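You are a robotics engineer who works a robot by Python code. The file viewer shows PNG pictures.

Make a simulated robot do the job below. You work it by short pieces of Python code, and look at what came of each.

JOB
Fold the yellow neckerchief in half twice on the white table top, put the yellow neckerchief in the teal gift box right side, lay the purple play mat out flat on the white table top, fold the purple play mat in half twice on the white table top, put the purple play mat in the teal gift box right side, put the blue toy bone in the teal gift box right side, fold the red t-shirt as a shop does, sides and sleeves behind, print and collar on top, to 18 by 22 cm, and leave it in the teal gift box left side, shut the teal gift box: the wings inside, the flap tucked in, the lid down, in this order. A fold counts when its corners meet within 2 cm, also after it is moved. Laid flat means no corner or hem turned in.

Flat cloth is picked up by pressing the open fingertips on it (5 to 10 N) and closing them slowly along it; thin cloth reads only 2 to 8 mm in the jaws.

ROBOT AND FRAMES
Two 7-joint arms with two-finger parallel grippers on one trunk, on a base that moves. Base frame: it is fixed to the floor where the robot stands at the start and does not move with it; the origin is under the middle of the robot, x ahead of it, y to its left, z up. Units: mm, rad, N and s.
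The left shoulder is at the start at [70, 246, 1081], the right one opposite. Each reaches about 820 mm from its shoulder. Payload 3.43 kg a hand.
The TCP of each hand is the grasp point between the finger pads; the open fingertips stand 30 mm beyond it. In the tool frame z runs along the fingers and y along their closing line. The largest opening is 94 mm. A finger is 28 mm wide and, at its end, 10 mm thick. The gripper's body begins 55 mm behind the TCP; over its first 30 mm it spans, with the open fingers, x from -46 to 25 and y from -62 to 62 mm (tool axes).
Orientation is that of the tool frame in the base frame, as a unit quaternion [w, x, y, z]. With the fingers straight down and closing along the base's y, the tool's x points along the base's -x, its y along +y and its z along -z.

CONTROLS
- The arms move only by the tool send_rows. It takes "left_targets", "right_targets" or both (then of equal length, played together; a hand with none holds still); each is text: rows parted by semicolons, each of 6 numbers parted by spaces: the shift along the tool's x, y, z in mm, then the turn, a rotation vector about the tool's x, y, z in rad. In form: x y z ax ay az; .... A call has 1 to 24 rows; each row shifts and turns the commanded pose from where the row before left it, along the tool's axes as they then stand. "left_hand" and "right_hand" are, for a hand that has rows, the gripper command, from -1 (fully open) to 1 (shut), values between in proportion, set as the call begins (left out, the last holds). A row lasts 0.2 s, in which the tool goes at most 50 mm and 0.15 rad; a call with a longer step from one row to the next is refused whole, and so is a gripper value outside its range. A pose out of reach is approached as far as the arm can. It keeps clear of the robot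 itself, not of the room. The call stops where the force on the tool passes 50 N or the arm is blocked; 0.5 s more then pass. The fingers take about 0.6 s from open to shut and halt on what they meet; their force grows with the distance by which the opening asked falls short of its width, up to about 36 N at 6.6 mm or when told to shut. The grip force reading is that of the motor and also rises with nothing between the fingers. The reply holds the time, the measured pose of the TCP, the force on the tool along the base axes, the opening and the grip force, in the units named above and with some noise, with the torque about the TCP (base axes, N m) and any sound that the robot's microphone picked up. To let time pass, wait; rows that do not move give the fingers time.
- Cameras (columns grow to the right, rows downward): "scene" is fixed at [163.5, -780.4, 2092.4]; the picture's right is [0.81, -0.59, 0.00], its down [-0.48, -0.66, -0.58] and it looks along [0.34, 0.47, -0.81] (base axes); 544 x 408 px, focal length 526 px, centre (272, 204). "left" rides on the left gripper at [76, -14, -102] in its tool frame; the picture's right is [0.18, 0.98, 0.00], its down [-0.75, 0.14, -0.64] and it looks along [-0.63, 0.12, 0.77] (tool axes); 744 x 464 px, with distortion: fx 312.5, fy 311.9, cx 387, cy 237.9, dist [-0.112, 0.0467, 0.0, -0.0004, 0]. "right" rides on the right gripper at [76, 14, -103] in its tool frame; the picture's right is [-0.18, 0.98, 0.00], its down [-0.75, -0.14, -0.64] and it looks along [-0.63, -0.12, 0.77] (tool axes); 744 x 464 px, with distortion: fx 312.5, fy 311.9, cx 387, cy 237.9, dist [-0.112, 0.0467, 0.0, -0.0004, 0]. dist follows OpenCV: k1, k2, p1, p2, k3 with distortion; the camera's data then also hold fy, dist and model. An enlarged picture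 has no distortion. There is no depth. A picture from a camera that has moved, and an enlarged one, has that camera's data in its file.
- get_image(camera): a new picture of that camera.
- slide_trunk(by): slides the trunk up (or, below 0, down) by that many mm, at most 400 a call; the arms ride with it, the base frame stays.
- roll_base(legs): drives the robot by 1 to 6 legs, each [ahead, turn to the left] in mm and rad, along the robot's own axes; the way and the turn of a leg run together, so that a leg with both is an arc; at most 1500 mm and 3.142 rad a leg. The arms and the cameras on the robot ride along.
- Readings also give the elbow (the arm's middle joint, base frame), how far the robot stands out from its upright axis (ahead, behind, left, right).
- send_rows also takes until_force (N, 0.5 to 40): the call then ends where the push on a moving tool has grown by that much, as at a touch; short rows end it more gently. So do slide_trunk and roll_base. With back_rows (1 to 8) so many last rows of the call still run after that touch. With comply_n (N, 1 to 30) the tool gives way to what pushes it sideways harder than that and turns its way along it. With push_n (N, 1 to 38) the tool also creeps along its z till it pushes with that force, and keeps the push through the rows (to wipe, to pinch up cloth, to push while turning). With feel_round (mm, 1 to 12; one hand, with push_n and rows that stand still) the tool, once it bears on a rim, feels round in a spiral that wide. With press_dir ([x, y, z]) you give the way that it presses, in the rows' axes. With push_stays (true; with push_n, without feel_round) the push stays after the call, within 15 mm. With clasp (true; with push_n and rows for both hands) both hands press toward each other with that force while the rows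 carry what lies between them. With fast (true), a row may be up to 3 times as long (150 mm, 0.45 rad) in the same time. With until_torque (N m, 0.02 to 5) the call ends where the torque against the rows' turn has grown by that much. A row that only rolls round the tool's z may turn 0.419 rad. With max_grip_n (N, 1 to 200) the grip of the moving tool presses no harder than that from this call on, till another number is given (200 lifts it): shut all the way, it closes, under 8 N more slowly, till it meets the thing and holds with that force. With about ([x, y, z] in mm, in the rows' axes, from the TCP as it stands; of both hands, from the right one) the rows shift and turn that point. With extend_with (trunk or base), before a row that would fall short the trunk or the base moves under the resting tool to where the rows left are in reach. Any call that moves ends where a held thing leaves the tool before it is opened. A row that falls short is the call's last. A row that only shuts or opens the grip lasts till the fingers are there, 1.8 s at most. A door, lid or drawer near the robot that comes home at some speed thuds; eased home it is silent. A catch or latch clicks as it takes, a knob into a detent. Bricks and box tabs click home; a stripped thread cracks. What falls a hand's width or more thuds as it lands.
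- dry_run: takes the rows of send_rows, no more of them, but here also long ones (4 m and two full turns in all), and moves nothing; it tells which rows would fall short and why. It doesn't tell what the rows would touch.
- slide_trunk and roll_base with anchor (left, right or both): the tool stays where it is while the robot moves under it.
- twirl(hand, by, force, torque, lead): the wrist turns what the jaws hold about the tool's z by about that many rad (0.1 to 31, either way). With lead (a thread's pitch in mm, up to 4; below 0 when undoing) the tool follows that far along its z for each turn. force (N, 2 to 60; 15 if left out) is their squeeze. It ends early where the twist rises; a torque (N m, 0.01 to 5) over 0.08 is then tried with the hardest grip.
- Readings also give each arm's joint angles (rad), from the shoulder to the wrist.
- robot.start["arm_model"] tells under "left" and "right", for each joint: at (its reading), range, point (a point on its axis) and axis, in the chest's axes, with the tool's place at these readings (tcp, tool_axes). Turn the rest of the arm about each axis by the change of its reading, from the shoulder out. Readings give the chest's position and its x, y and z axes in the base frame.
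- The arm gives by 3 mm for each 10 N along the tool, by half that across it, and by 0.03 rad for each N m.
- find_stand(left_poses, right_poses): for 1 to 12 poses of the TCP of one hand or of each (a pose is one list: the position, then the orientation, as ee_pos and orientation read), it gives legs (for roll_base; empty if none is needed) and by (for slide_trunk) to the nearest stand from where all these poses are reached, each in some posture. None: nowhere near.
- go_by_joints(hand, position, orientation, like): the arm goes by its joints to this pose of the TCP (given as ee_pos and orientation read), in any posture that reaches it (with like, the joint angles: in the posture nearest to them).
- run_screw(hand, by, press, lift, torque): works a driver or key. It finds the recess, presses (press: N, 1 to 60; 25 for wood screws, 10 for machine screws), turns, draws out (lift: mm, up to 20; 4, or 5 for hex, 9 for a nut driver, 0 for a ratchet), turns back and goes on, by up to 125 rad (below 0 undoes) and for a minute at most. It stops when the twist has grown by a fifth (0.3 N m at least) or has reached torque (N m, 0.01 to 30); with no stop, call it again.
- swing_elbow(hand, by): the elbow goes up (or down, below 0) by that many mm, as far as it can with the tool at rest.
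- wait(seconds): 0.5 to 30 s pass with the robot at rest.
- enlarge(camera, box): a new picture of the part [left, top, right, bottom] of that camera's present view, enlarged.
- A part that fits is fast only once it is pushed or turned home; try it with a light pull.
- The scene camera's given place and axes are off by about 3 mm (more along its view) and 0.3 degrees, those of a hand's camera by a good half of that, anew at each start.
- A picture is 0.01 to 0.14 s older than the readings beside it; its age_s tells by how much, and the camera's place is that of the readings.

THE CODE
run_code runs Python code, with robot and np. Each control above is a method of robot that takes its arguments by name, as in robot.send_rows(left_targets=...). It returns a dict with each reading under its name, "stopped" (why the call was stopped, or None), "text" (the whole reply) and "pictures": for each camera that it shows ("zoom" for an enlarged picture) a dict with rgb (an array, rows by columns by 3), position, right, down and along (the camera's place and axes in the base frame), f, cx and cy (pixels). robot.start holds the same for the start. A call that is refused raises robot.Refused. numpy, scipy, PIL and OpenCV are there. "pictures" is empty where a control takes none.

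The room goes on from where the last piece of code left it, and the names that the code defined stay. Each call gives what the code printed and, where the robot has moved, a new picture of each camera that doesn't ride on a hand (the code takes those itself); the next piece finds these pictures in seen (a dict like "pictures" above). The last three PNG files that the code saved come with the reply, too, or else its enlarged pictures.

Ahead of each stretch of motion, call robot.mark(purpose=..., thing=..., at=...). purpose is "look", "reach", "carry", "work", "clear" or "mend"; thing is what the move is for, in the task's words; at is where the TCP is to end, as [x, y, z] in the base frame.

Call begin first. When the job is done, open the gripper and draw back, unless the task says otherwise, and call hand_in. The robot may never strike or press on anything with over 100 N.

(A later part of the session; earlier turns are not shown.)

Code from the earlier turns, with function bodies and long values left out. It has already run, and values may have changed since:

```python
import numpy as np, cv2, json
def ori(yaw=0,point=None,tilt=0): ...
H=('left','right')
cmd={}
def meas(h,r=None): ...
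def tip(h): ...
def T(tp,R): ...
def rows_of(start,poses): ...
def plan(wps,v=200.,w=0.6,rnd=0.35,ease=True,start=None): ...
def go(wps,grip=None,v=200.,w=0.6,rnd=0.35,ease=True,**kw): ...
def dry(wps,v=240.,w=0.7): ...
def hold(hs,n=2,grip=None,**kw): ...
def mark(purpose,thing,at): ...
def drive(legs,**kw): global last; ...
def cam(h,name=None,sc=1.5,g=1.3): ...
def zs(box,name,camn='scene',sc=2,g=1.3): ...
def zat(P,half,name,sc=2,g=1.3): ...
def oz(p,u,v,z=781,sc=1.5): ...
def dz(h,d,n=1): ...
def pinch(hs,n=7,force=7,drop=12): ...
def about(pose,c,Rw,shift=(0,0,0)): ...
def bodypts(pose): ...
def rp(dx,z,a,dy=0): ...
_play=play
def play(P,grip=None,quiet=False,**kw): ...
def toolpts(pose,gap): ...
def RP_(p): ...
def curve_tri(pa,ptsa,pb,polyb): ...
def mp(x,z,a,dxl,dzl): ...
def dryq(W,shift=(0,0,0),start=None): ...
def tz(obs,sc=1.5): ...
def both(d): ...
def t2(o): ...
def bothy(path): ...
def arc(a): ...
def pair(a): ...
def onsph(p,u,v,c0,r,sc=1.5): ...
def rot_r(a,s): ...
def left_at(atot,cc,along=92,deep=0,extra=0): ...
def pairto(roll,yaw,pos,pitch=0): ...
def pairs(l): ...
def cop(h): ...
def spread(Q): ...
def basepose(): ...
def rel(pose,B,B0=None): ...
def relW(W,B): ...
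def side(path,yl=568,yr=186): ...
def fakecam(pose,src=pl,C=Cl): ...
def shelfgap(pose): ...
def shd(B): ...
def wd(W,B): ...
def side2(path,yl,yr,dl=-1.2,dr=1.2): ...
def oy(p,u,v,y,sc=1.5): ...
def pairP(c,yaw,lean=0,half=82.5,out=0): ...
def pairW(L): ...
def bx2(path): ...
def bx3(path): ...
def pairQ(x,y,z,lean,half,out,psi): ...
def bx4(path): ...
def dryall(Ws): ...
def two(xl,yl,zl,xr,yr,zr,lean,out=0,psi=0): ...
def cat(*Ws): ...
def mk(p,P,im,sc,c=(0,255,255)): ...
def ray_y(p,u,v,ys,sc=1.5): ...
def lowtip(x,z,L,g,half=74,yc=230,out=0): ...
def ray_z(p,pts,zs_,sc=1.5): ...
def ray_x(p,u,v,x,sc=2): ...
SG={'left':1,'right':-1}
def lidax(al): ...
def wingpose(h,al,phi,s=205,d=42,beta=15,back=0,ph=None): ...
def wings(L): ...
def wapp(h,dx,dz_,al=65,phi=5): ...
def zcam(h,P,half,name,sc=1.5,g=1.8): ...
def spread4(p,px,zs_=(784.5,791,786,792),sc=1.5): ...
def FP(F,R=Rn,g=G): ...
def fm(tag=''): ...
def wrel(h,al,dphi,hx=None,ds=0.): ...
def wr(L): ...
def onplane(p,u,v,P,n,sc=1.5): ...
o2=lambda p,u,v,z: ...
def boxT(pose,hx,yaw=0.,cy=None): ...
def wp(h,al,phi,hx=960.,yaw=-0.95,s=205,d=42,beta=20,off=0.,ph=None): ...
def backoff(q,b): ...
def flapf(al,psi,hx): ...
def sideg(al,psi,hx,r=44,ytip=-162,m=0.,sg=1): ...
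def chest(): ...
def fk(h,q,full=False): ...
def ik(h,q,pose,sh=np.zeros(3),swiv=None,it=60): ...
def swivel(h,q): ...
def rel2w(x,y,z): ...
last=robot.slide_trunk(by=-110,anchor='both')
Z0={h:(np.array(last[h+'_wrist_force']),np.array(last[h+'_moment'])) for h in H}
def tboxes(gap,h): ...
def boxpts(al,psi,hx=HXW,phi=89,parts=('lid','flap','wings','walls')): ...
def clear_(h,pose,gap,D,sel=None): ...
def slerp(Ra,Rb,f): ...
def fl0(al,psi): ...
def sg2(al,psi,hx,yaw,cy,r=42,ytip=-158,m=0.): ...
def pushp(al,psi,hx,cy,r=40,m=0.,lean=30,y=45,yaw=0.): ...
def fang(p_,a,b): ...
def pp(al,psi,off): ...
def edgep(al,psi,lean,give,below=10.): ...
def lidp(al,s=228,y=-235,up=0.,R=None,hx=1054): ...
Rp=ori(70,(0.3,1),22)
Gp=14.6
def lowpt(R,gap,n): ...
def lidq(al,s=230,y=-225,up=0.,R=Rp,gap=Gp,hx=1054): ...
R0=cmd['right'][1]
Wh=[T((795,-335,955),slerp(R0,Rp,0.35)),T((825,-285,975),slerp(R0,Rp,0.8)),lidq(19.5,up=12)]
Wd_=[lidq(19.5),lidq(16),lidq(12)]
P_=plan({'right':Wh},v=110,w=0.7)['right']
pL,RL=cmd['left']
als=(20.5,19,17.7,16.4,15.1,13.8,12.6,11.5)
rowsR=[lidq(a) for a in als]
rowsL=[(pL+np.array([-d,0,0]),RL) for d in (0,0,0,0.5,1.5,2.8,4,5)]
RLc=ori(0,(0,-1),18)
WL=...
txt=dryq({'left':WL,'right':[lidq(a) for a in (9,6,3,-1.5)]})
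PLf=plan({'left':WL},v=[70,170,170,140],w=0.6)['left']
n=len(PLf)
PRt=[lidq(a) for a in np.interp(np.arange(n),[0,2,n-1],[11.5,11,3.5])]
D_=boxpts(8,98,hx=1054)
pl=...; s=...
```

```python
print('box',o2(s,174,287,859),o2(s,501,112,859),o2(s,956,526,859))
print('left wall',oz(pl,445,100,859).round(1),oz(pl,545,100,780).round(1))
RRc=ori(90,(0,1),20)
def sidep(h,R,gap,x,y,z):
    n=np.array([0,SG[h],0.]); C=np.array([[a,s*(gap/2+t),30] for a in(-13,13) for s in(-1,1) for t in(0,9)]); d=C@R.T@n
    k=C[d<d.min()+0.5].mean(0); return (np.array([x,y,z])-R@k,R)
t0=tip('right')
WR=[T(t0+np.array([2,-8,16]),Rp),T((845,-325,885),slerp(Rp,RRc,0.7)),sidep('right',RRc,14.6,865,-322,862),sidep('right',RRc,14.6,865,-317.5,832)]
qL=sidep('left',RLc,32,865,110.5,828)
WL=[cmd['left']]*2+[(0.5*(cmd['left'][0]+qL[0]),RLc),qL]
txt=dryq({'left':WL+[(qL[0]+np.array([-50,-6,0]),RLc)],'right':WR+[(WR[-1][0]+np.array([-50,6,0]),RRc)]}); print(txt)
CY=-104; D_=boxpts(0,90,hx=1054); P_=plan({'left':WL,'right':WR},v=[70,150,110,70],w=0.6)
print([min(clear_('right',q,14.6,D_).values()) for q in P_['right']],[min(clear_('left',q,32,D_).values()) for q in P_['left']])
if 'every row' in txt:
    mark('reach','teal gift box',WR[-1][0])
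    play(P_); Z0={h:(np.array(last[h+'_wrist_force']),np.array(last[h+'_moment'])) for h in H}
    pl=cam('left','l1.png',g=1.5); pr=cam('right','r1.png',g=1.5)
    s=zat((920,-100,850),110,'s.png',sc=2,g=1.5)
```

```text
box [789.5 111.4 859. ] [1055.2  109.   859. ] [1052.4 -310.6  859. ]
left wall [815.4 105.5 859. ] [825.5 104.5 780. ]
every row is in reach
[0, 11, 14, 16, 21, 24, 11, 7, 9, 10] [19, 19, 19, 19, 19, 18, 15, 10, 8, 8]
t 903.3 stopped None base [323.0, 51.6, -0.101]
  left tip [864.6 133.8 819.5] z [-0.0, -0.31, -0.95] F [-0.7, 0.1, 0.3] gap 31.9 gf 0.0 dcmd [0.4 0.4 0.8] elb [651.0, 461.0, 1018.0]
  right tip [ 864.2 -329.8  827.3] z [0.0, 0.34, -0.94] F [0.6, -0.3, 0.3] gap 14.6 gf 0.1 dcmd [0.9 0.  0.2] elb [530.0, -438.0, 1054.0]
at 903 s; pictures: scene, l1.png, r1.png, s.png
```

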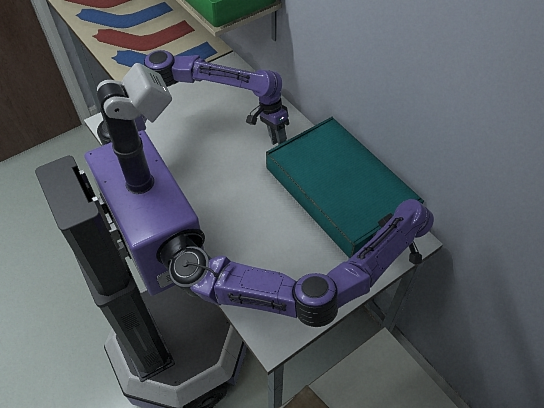

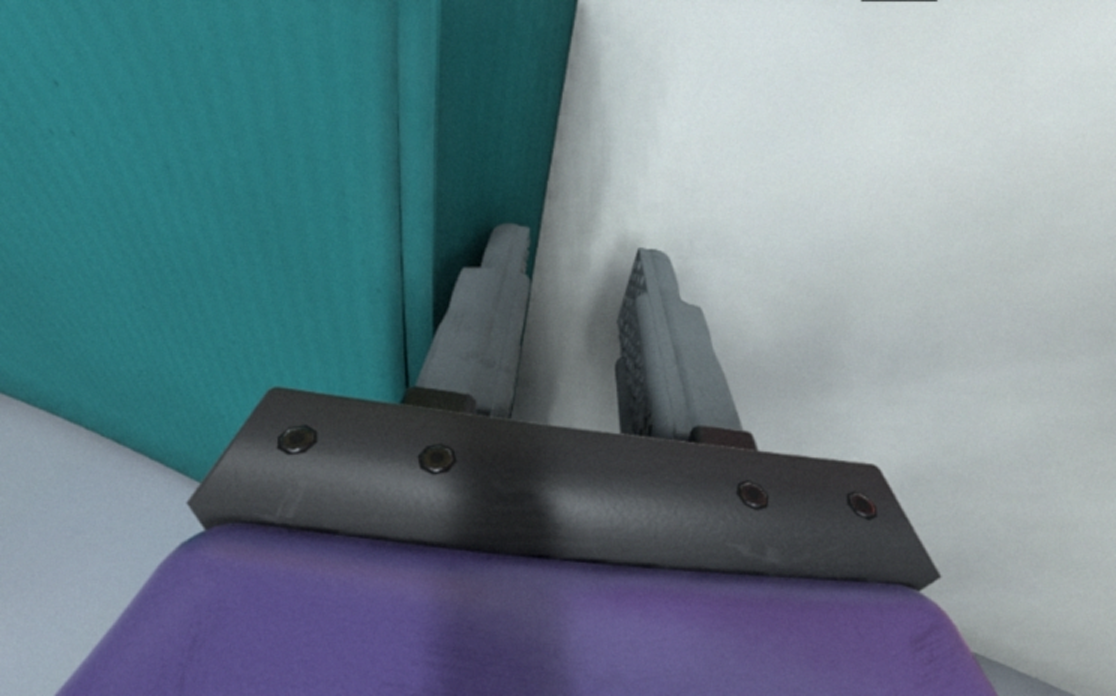

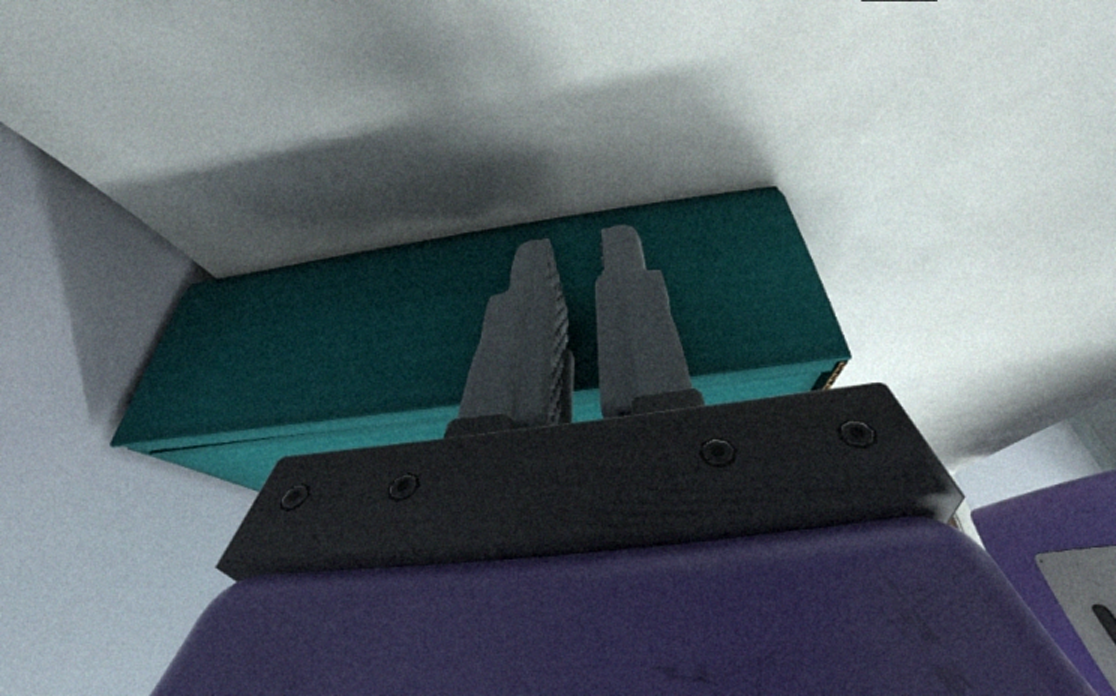

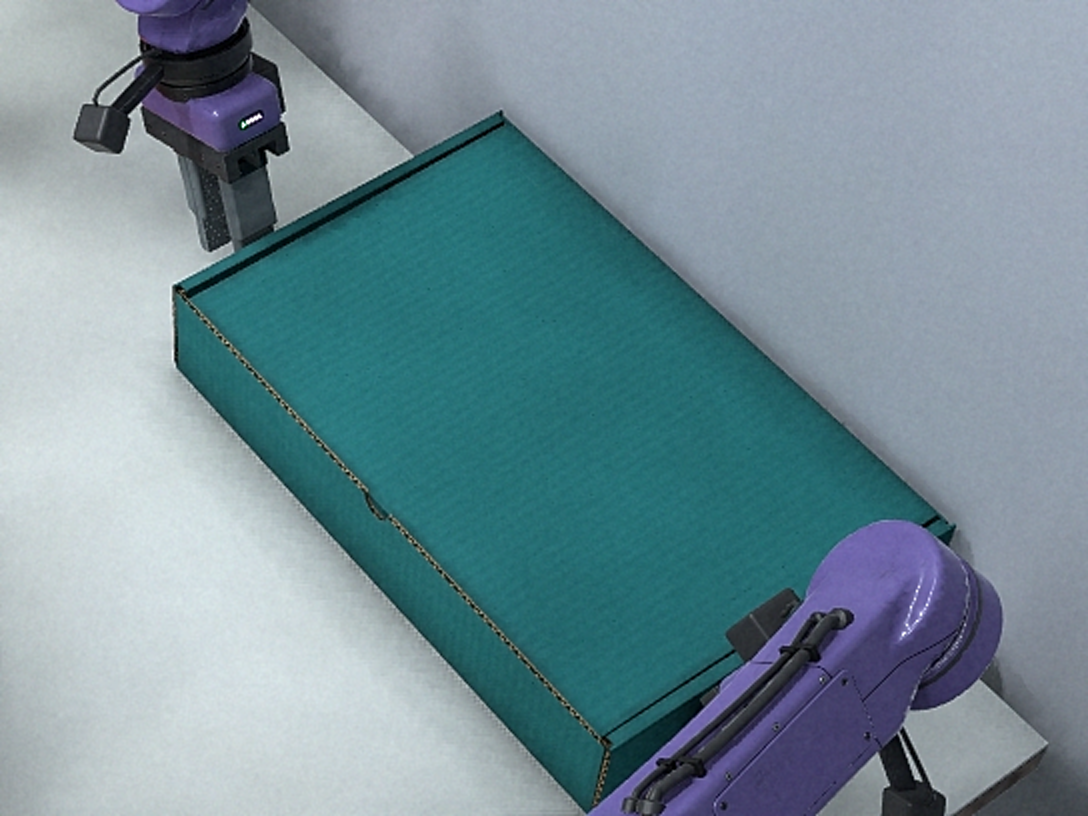

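```python
mark('carry','teal gift box',cmd['right'][0]+np.array([-50,8,0]))
play({'left':dz('left',[0,-12,0],4),'right':dz('right',[0,12,0],4)},until_force=6); fm('touch')
if last['stopped']:
    _play({'left':dz('left',[0,-2.5,0],2),'right':dz('right',[0,2.5,0],2)},quiet=True); fm('squeeze')
    FL=last['left_wrist_force'][1]-Z0['left'][0][1]; FR=last['right_wrist_force'][1]-Z0['right'][0][1]
    if 4<FL<22 and -22<FR<-4:
        _play(plan({h:[(cmd[h][0]+np.array([-50,2,0]),cmd[h][1])] for h in H},v=45)); fm('slid')
s=zat((900,-100,850),110,'s.png',sc=2,g=1.5)
```

```text
t 904.6 stopped stopped in row 4 (left hand): the force on the tool changed by as much as was asked; the commanded pose now lies on the row's line, as far along as the tool got base [323.0, 51.6, -0.101]
  left tip [864.7 130.8 819.6] z [-0.0, -0.31, -0.95] F [-0.8, 3.3, 0.2] gap 31.7 gf 0.1 dcmd [0. 0. 0.] elb [652.0, 459.0, 1019.0]
  right tip [ 864.1 -326.8  827.1] z [0.0, 0.34, -0.94] F [1.0, -2.0, -0.3] gap 14.6 gf 0.1 dcmd [0. 0. 0.] elb [530.0, -437.0, 1055.0]
touch left F [-0.1  3.2 -0.1] M [-0.1  0.  -0.1] gap 31.7 gf 0.1
touch right F [ 0.4 -1.7 -0.6] M [0.  0.1 0. ] gap 14.6 gf 0.1
squeeze left F [0.  6.9 0.7] M [-0.   0.  -0.1] gap 31.2 gf 0.0
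squeeze right F [ 0.3 -6.6 -0.5] M [-0.1  0.1 -0. ] gap 14.6 gf 0.0
t 907.5 stopped None base [323.0, 51.6, -0.101]
  left tip [815.  131.6 818.7] z [0.0, -0.3, -0.95] F [0.3, 7.6, -1.8] gap 31.0 gf 0.0 dcmd [-0.3 -1.2  0.8] elb [634.0, 481.0, 1021.0]
  right tip [ 814.9 -324.6  827.7] z [-0.0, 0.34, -0.94] F [1.2, -7.4, 0.4] gap 14.6 gf 0.1 dcmd [-0.9  2.2 -0.6] elb [486.0, -463.0, 1053.9]
slid left F [ 1.   7.5 -2.1] M [0.1 0.1 0. ] gap 31.0 gf 0.0
slid right F [ 0.6 -7.1  0.1] M [-0.1  0.1  0.1] gap 14.6 gf 0.1
at 908 s; pictures: scene, s.png
```

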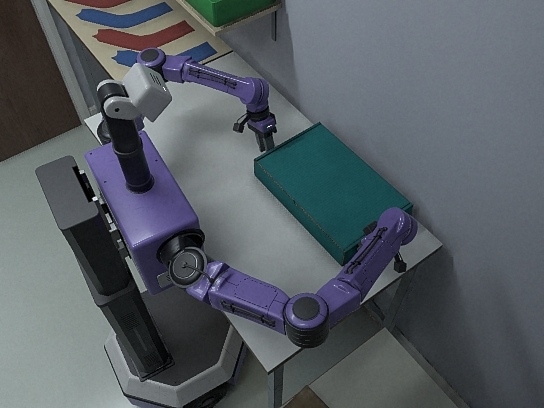

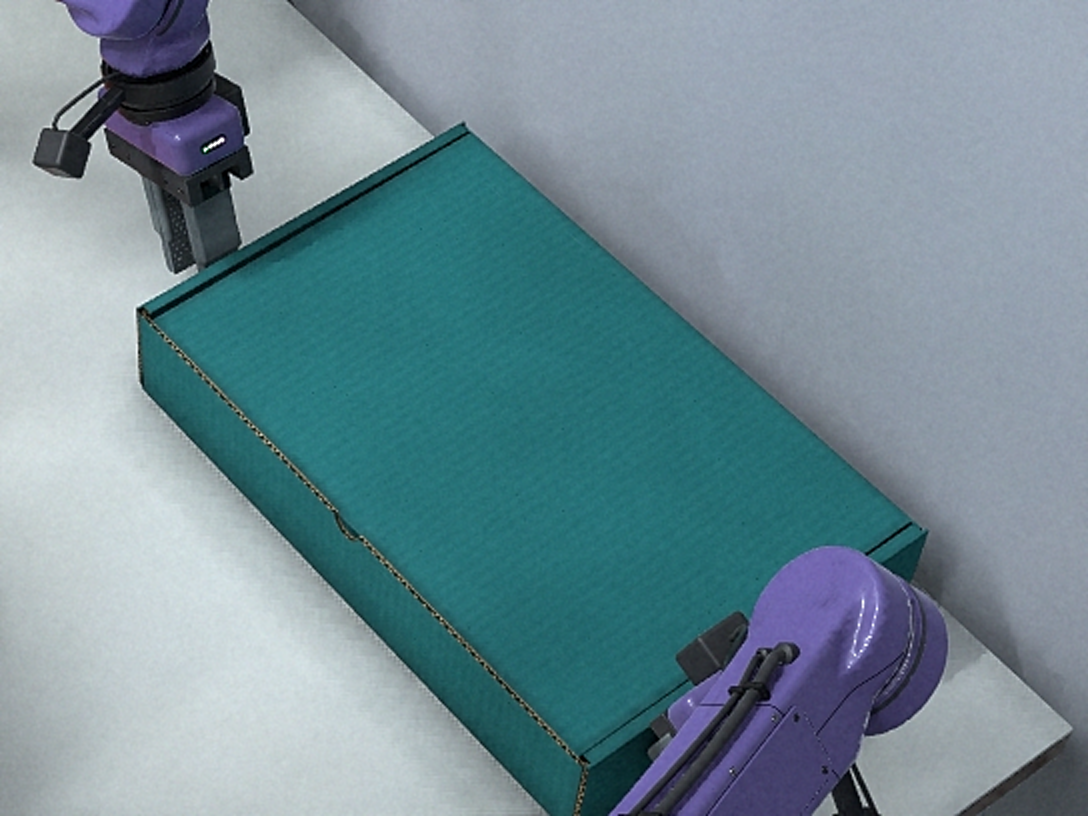

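```python
print('box',o2(s,137,309,859),o2(s,464,123,859),o2(s,928,531,859),o2(s,584,764,859))
W1={'left':[T(tip('left')+np.array([0,14,4]),RLc),T((795,185,885),ori(0,(0,-1),12))],'right':[T(tip('right')+np.array([0,-14,4]),RRc),T((795,-365,890),ori(80,(0.3,1),14))]}
W2={'left':[T((700,230,960),ori(0,(1,0),8))],'right':[T((700,-385,960),ori(55,(1,0.3),8))]}
txt=dryq({h:W1[h]+W2[h] for h in H}); print(txt)
if 'every row' in txt:
    mark('clear','teal gift box',W2['right'][-1][0])
    P_=plan({h:W1[h]+W2[h] for h in H},v=[50,150,170],w=0.6); k=5
    _play({h:P_[h][:k] for h in H},quiet=True)
    play({h:P_[h][k:] for h in H},grip={'left':94,'right':94})
s=zat((875,-100,850),100,'s.png',sc=2,g=1.5)
pl=cam('left','l1.png',g=1.5)
pr=cam('right','r1.png',g=1.5)
```

```text
box [740.7 109.3 859. ] [1007.   114.6  859. ] [1017.2 -302.7  859. ] [ 751.6 -304.5  859. ]
every row is in reach
t 910.8 stopped None base [323.0, 51.6, -0.101]
  left tip [699.6 229.4 959.8] z [0.14, -0.01, -0.99] F [0.0, 0.7, 0.1] gap 94.1 gf 0.1 dcmd [0.3 0.4 0.2] elb [555.0, 532.0, 1086.0]
  right tip [ 700.9 -385.3  960.5] z [0.13, 0.04, -0.99] F [0.7, 1.0, 0.0] gap 93.6 gf 0.0 dcmd [-0.9  0.3 -0.5] elb [379.0, -490.0, 1044.0]
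at 911 s; pictures: scene, s.png, l1.png, r1.png
```

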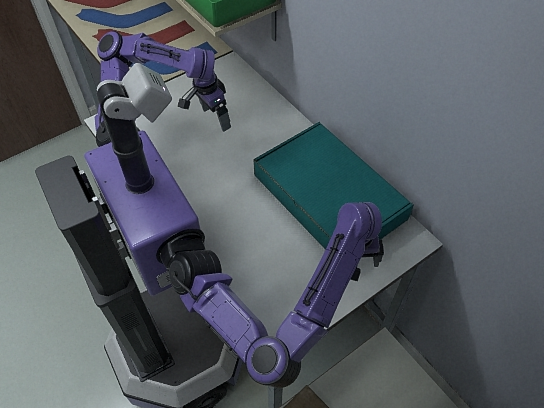

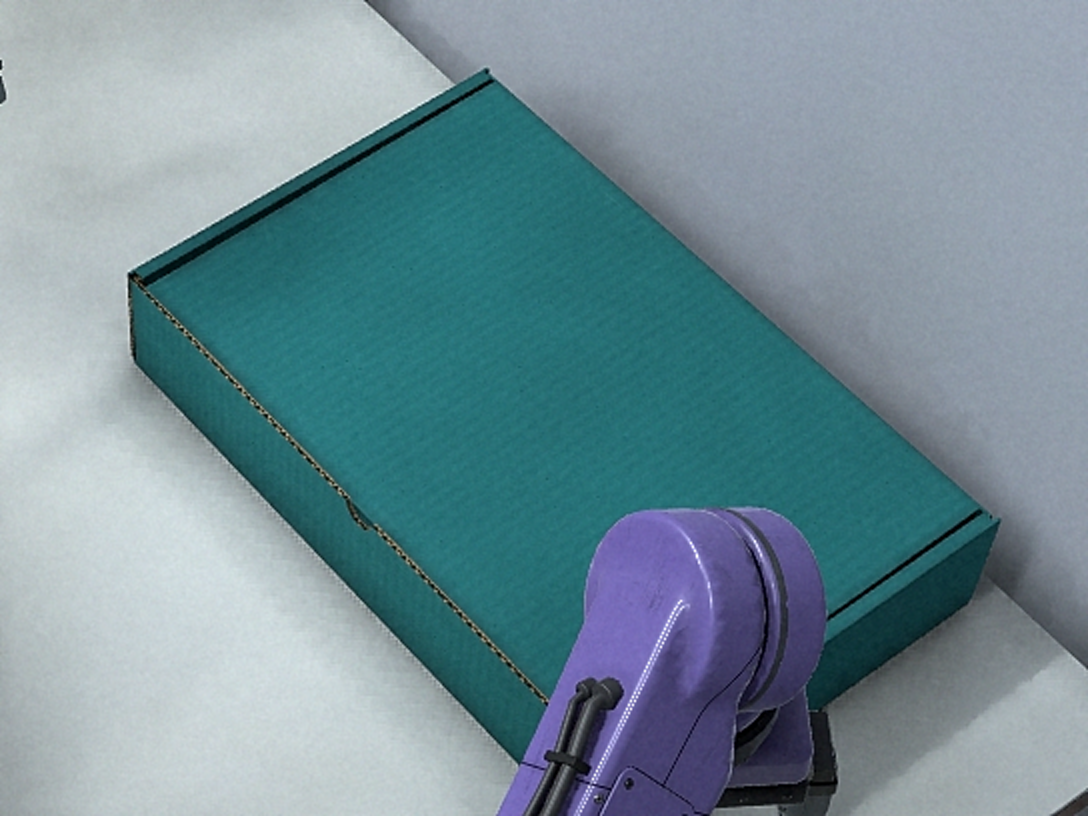

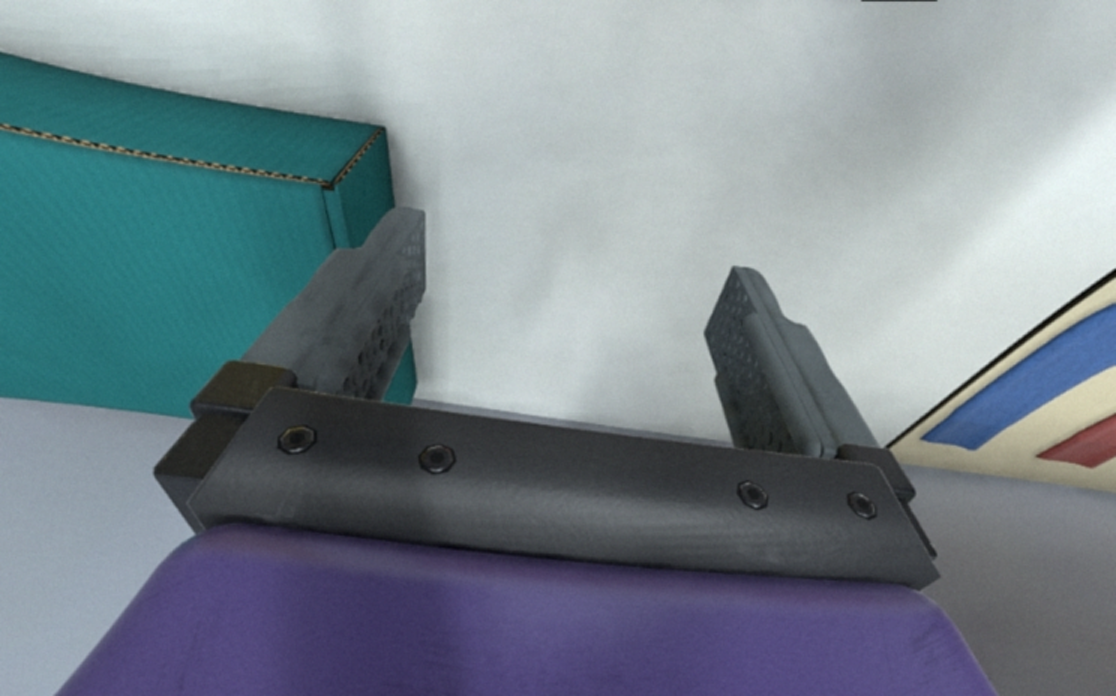

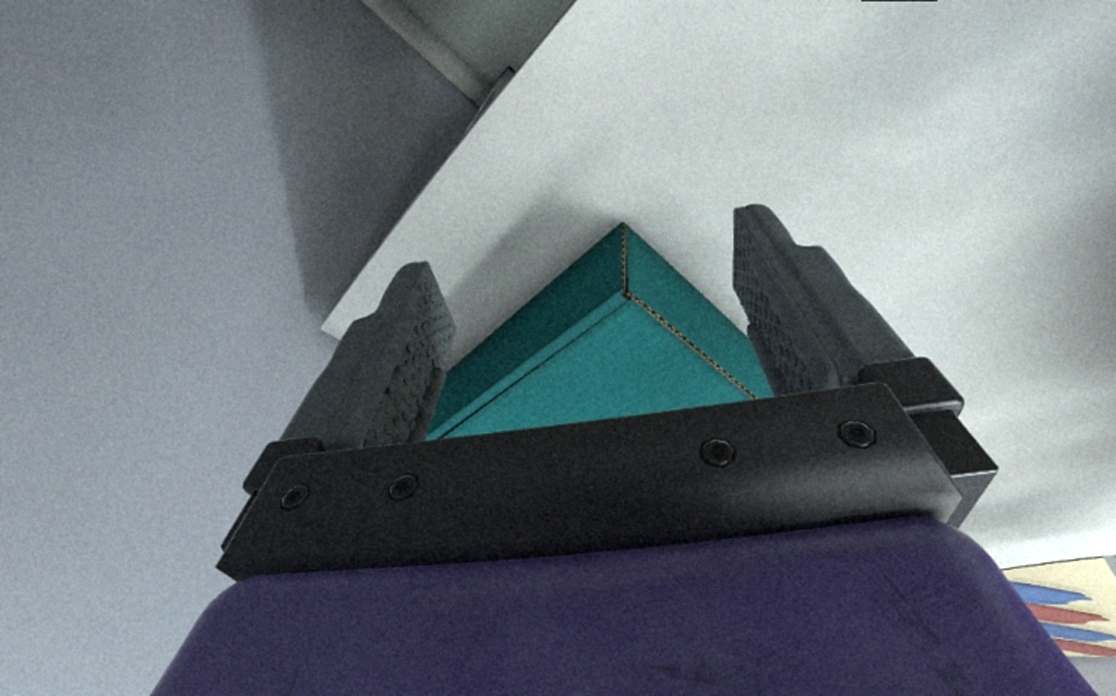

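```python
from PIL import Image
r = robot.get_image(camera="scene")
p = r["pictures"]["scene"]
Image.fromarray(np.asarray(p["rgb"]).astype(np.uint8)).resize((1088,816), Image.LANCZOS).save("final_scene.png")
print(r["text"][:1500])
for cam in ("left","right"):
    rr = robot.get_image(camera=cam)
    Image.fromarray(np.asarray(rr["pictures"][cam]["rgb"]).astype(np.uint8)).save(f"final_{cam}.png")
```

```text
taken
at 911 s; pictures: final_scene.png, final_left.png, final_right.png
```

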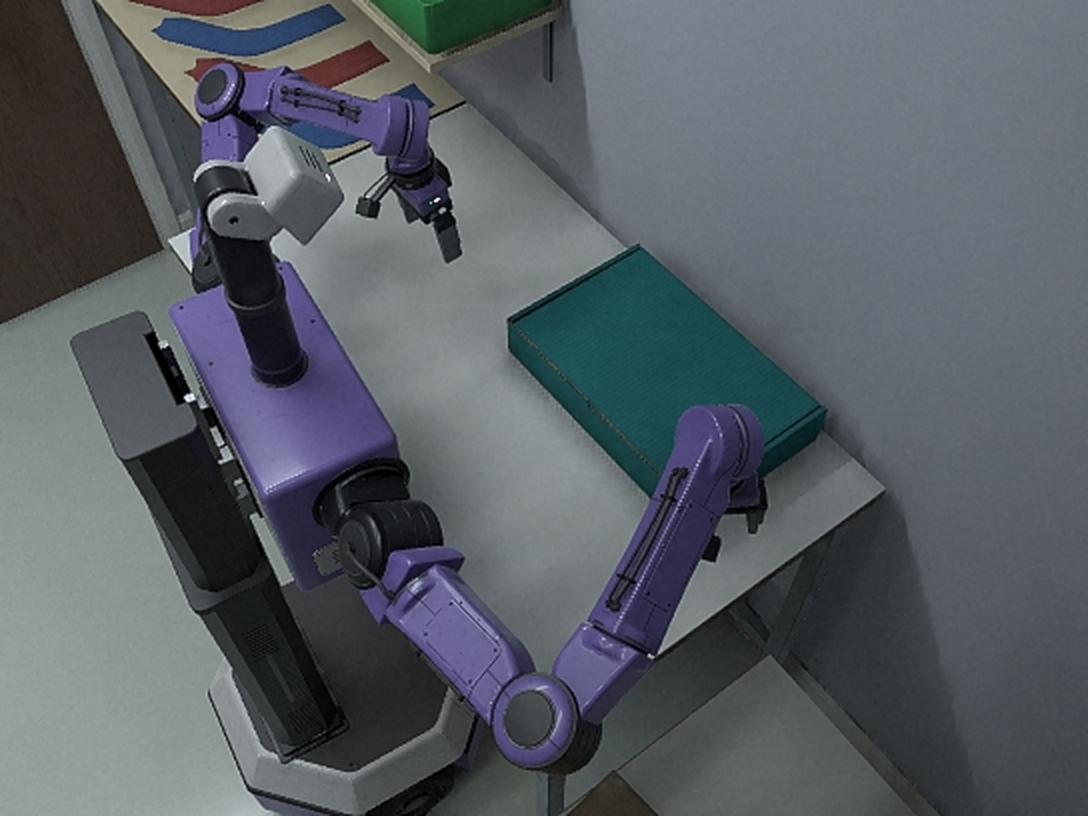

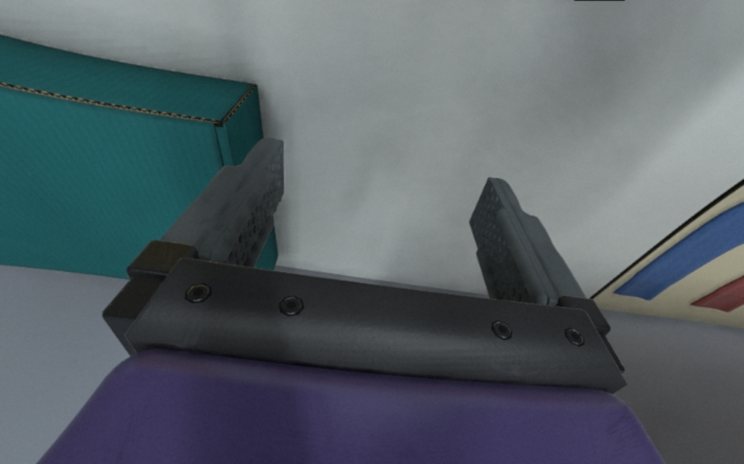

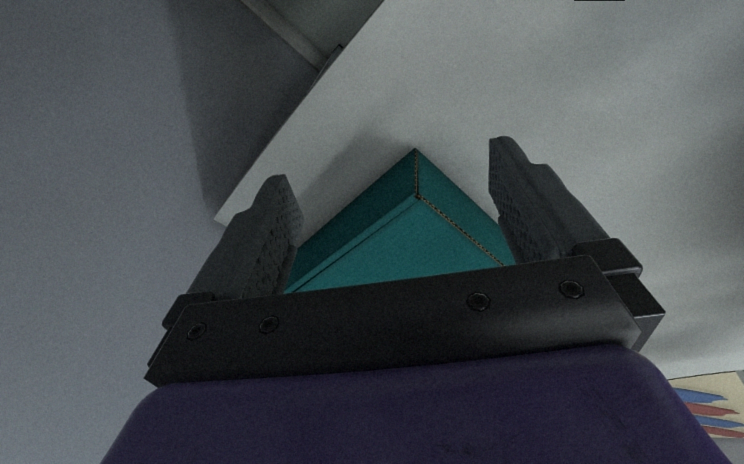

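Request:
hand_in()

```text
Handed in.
```

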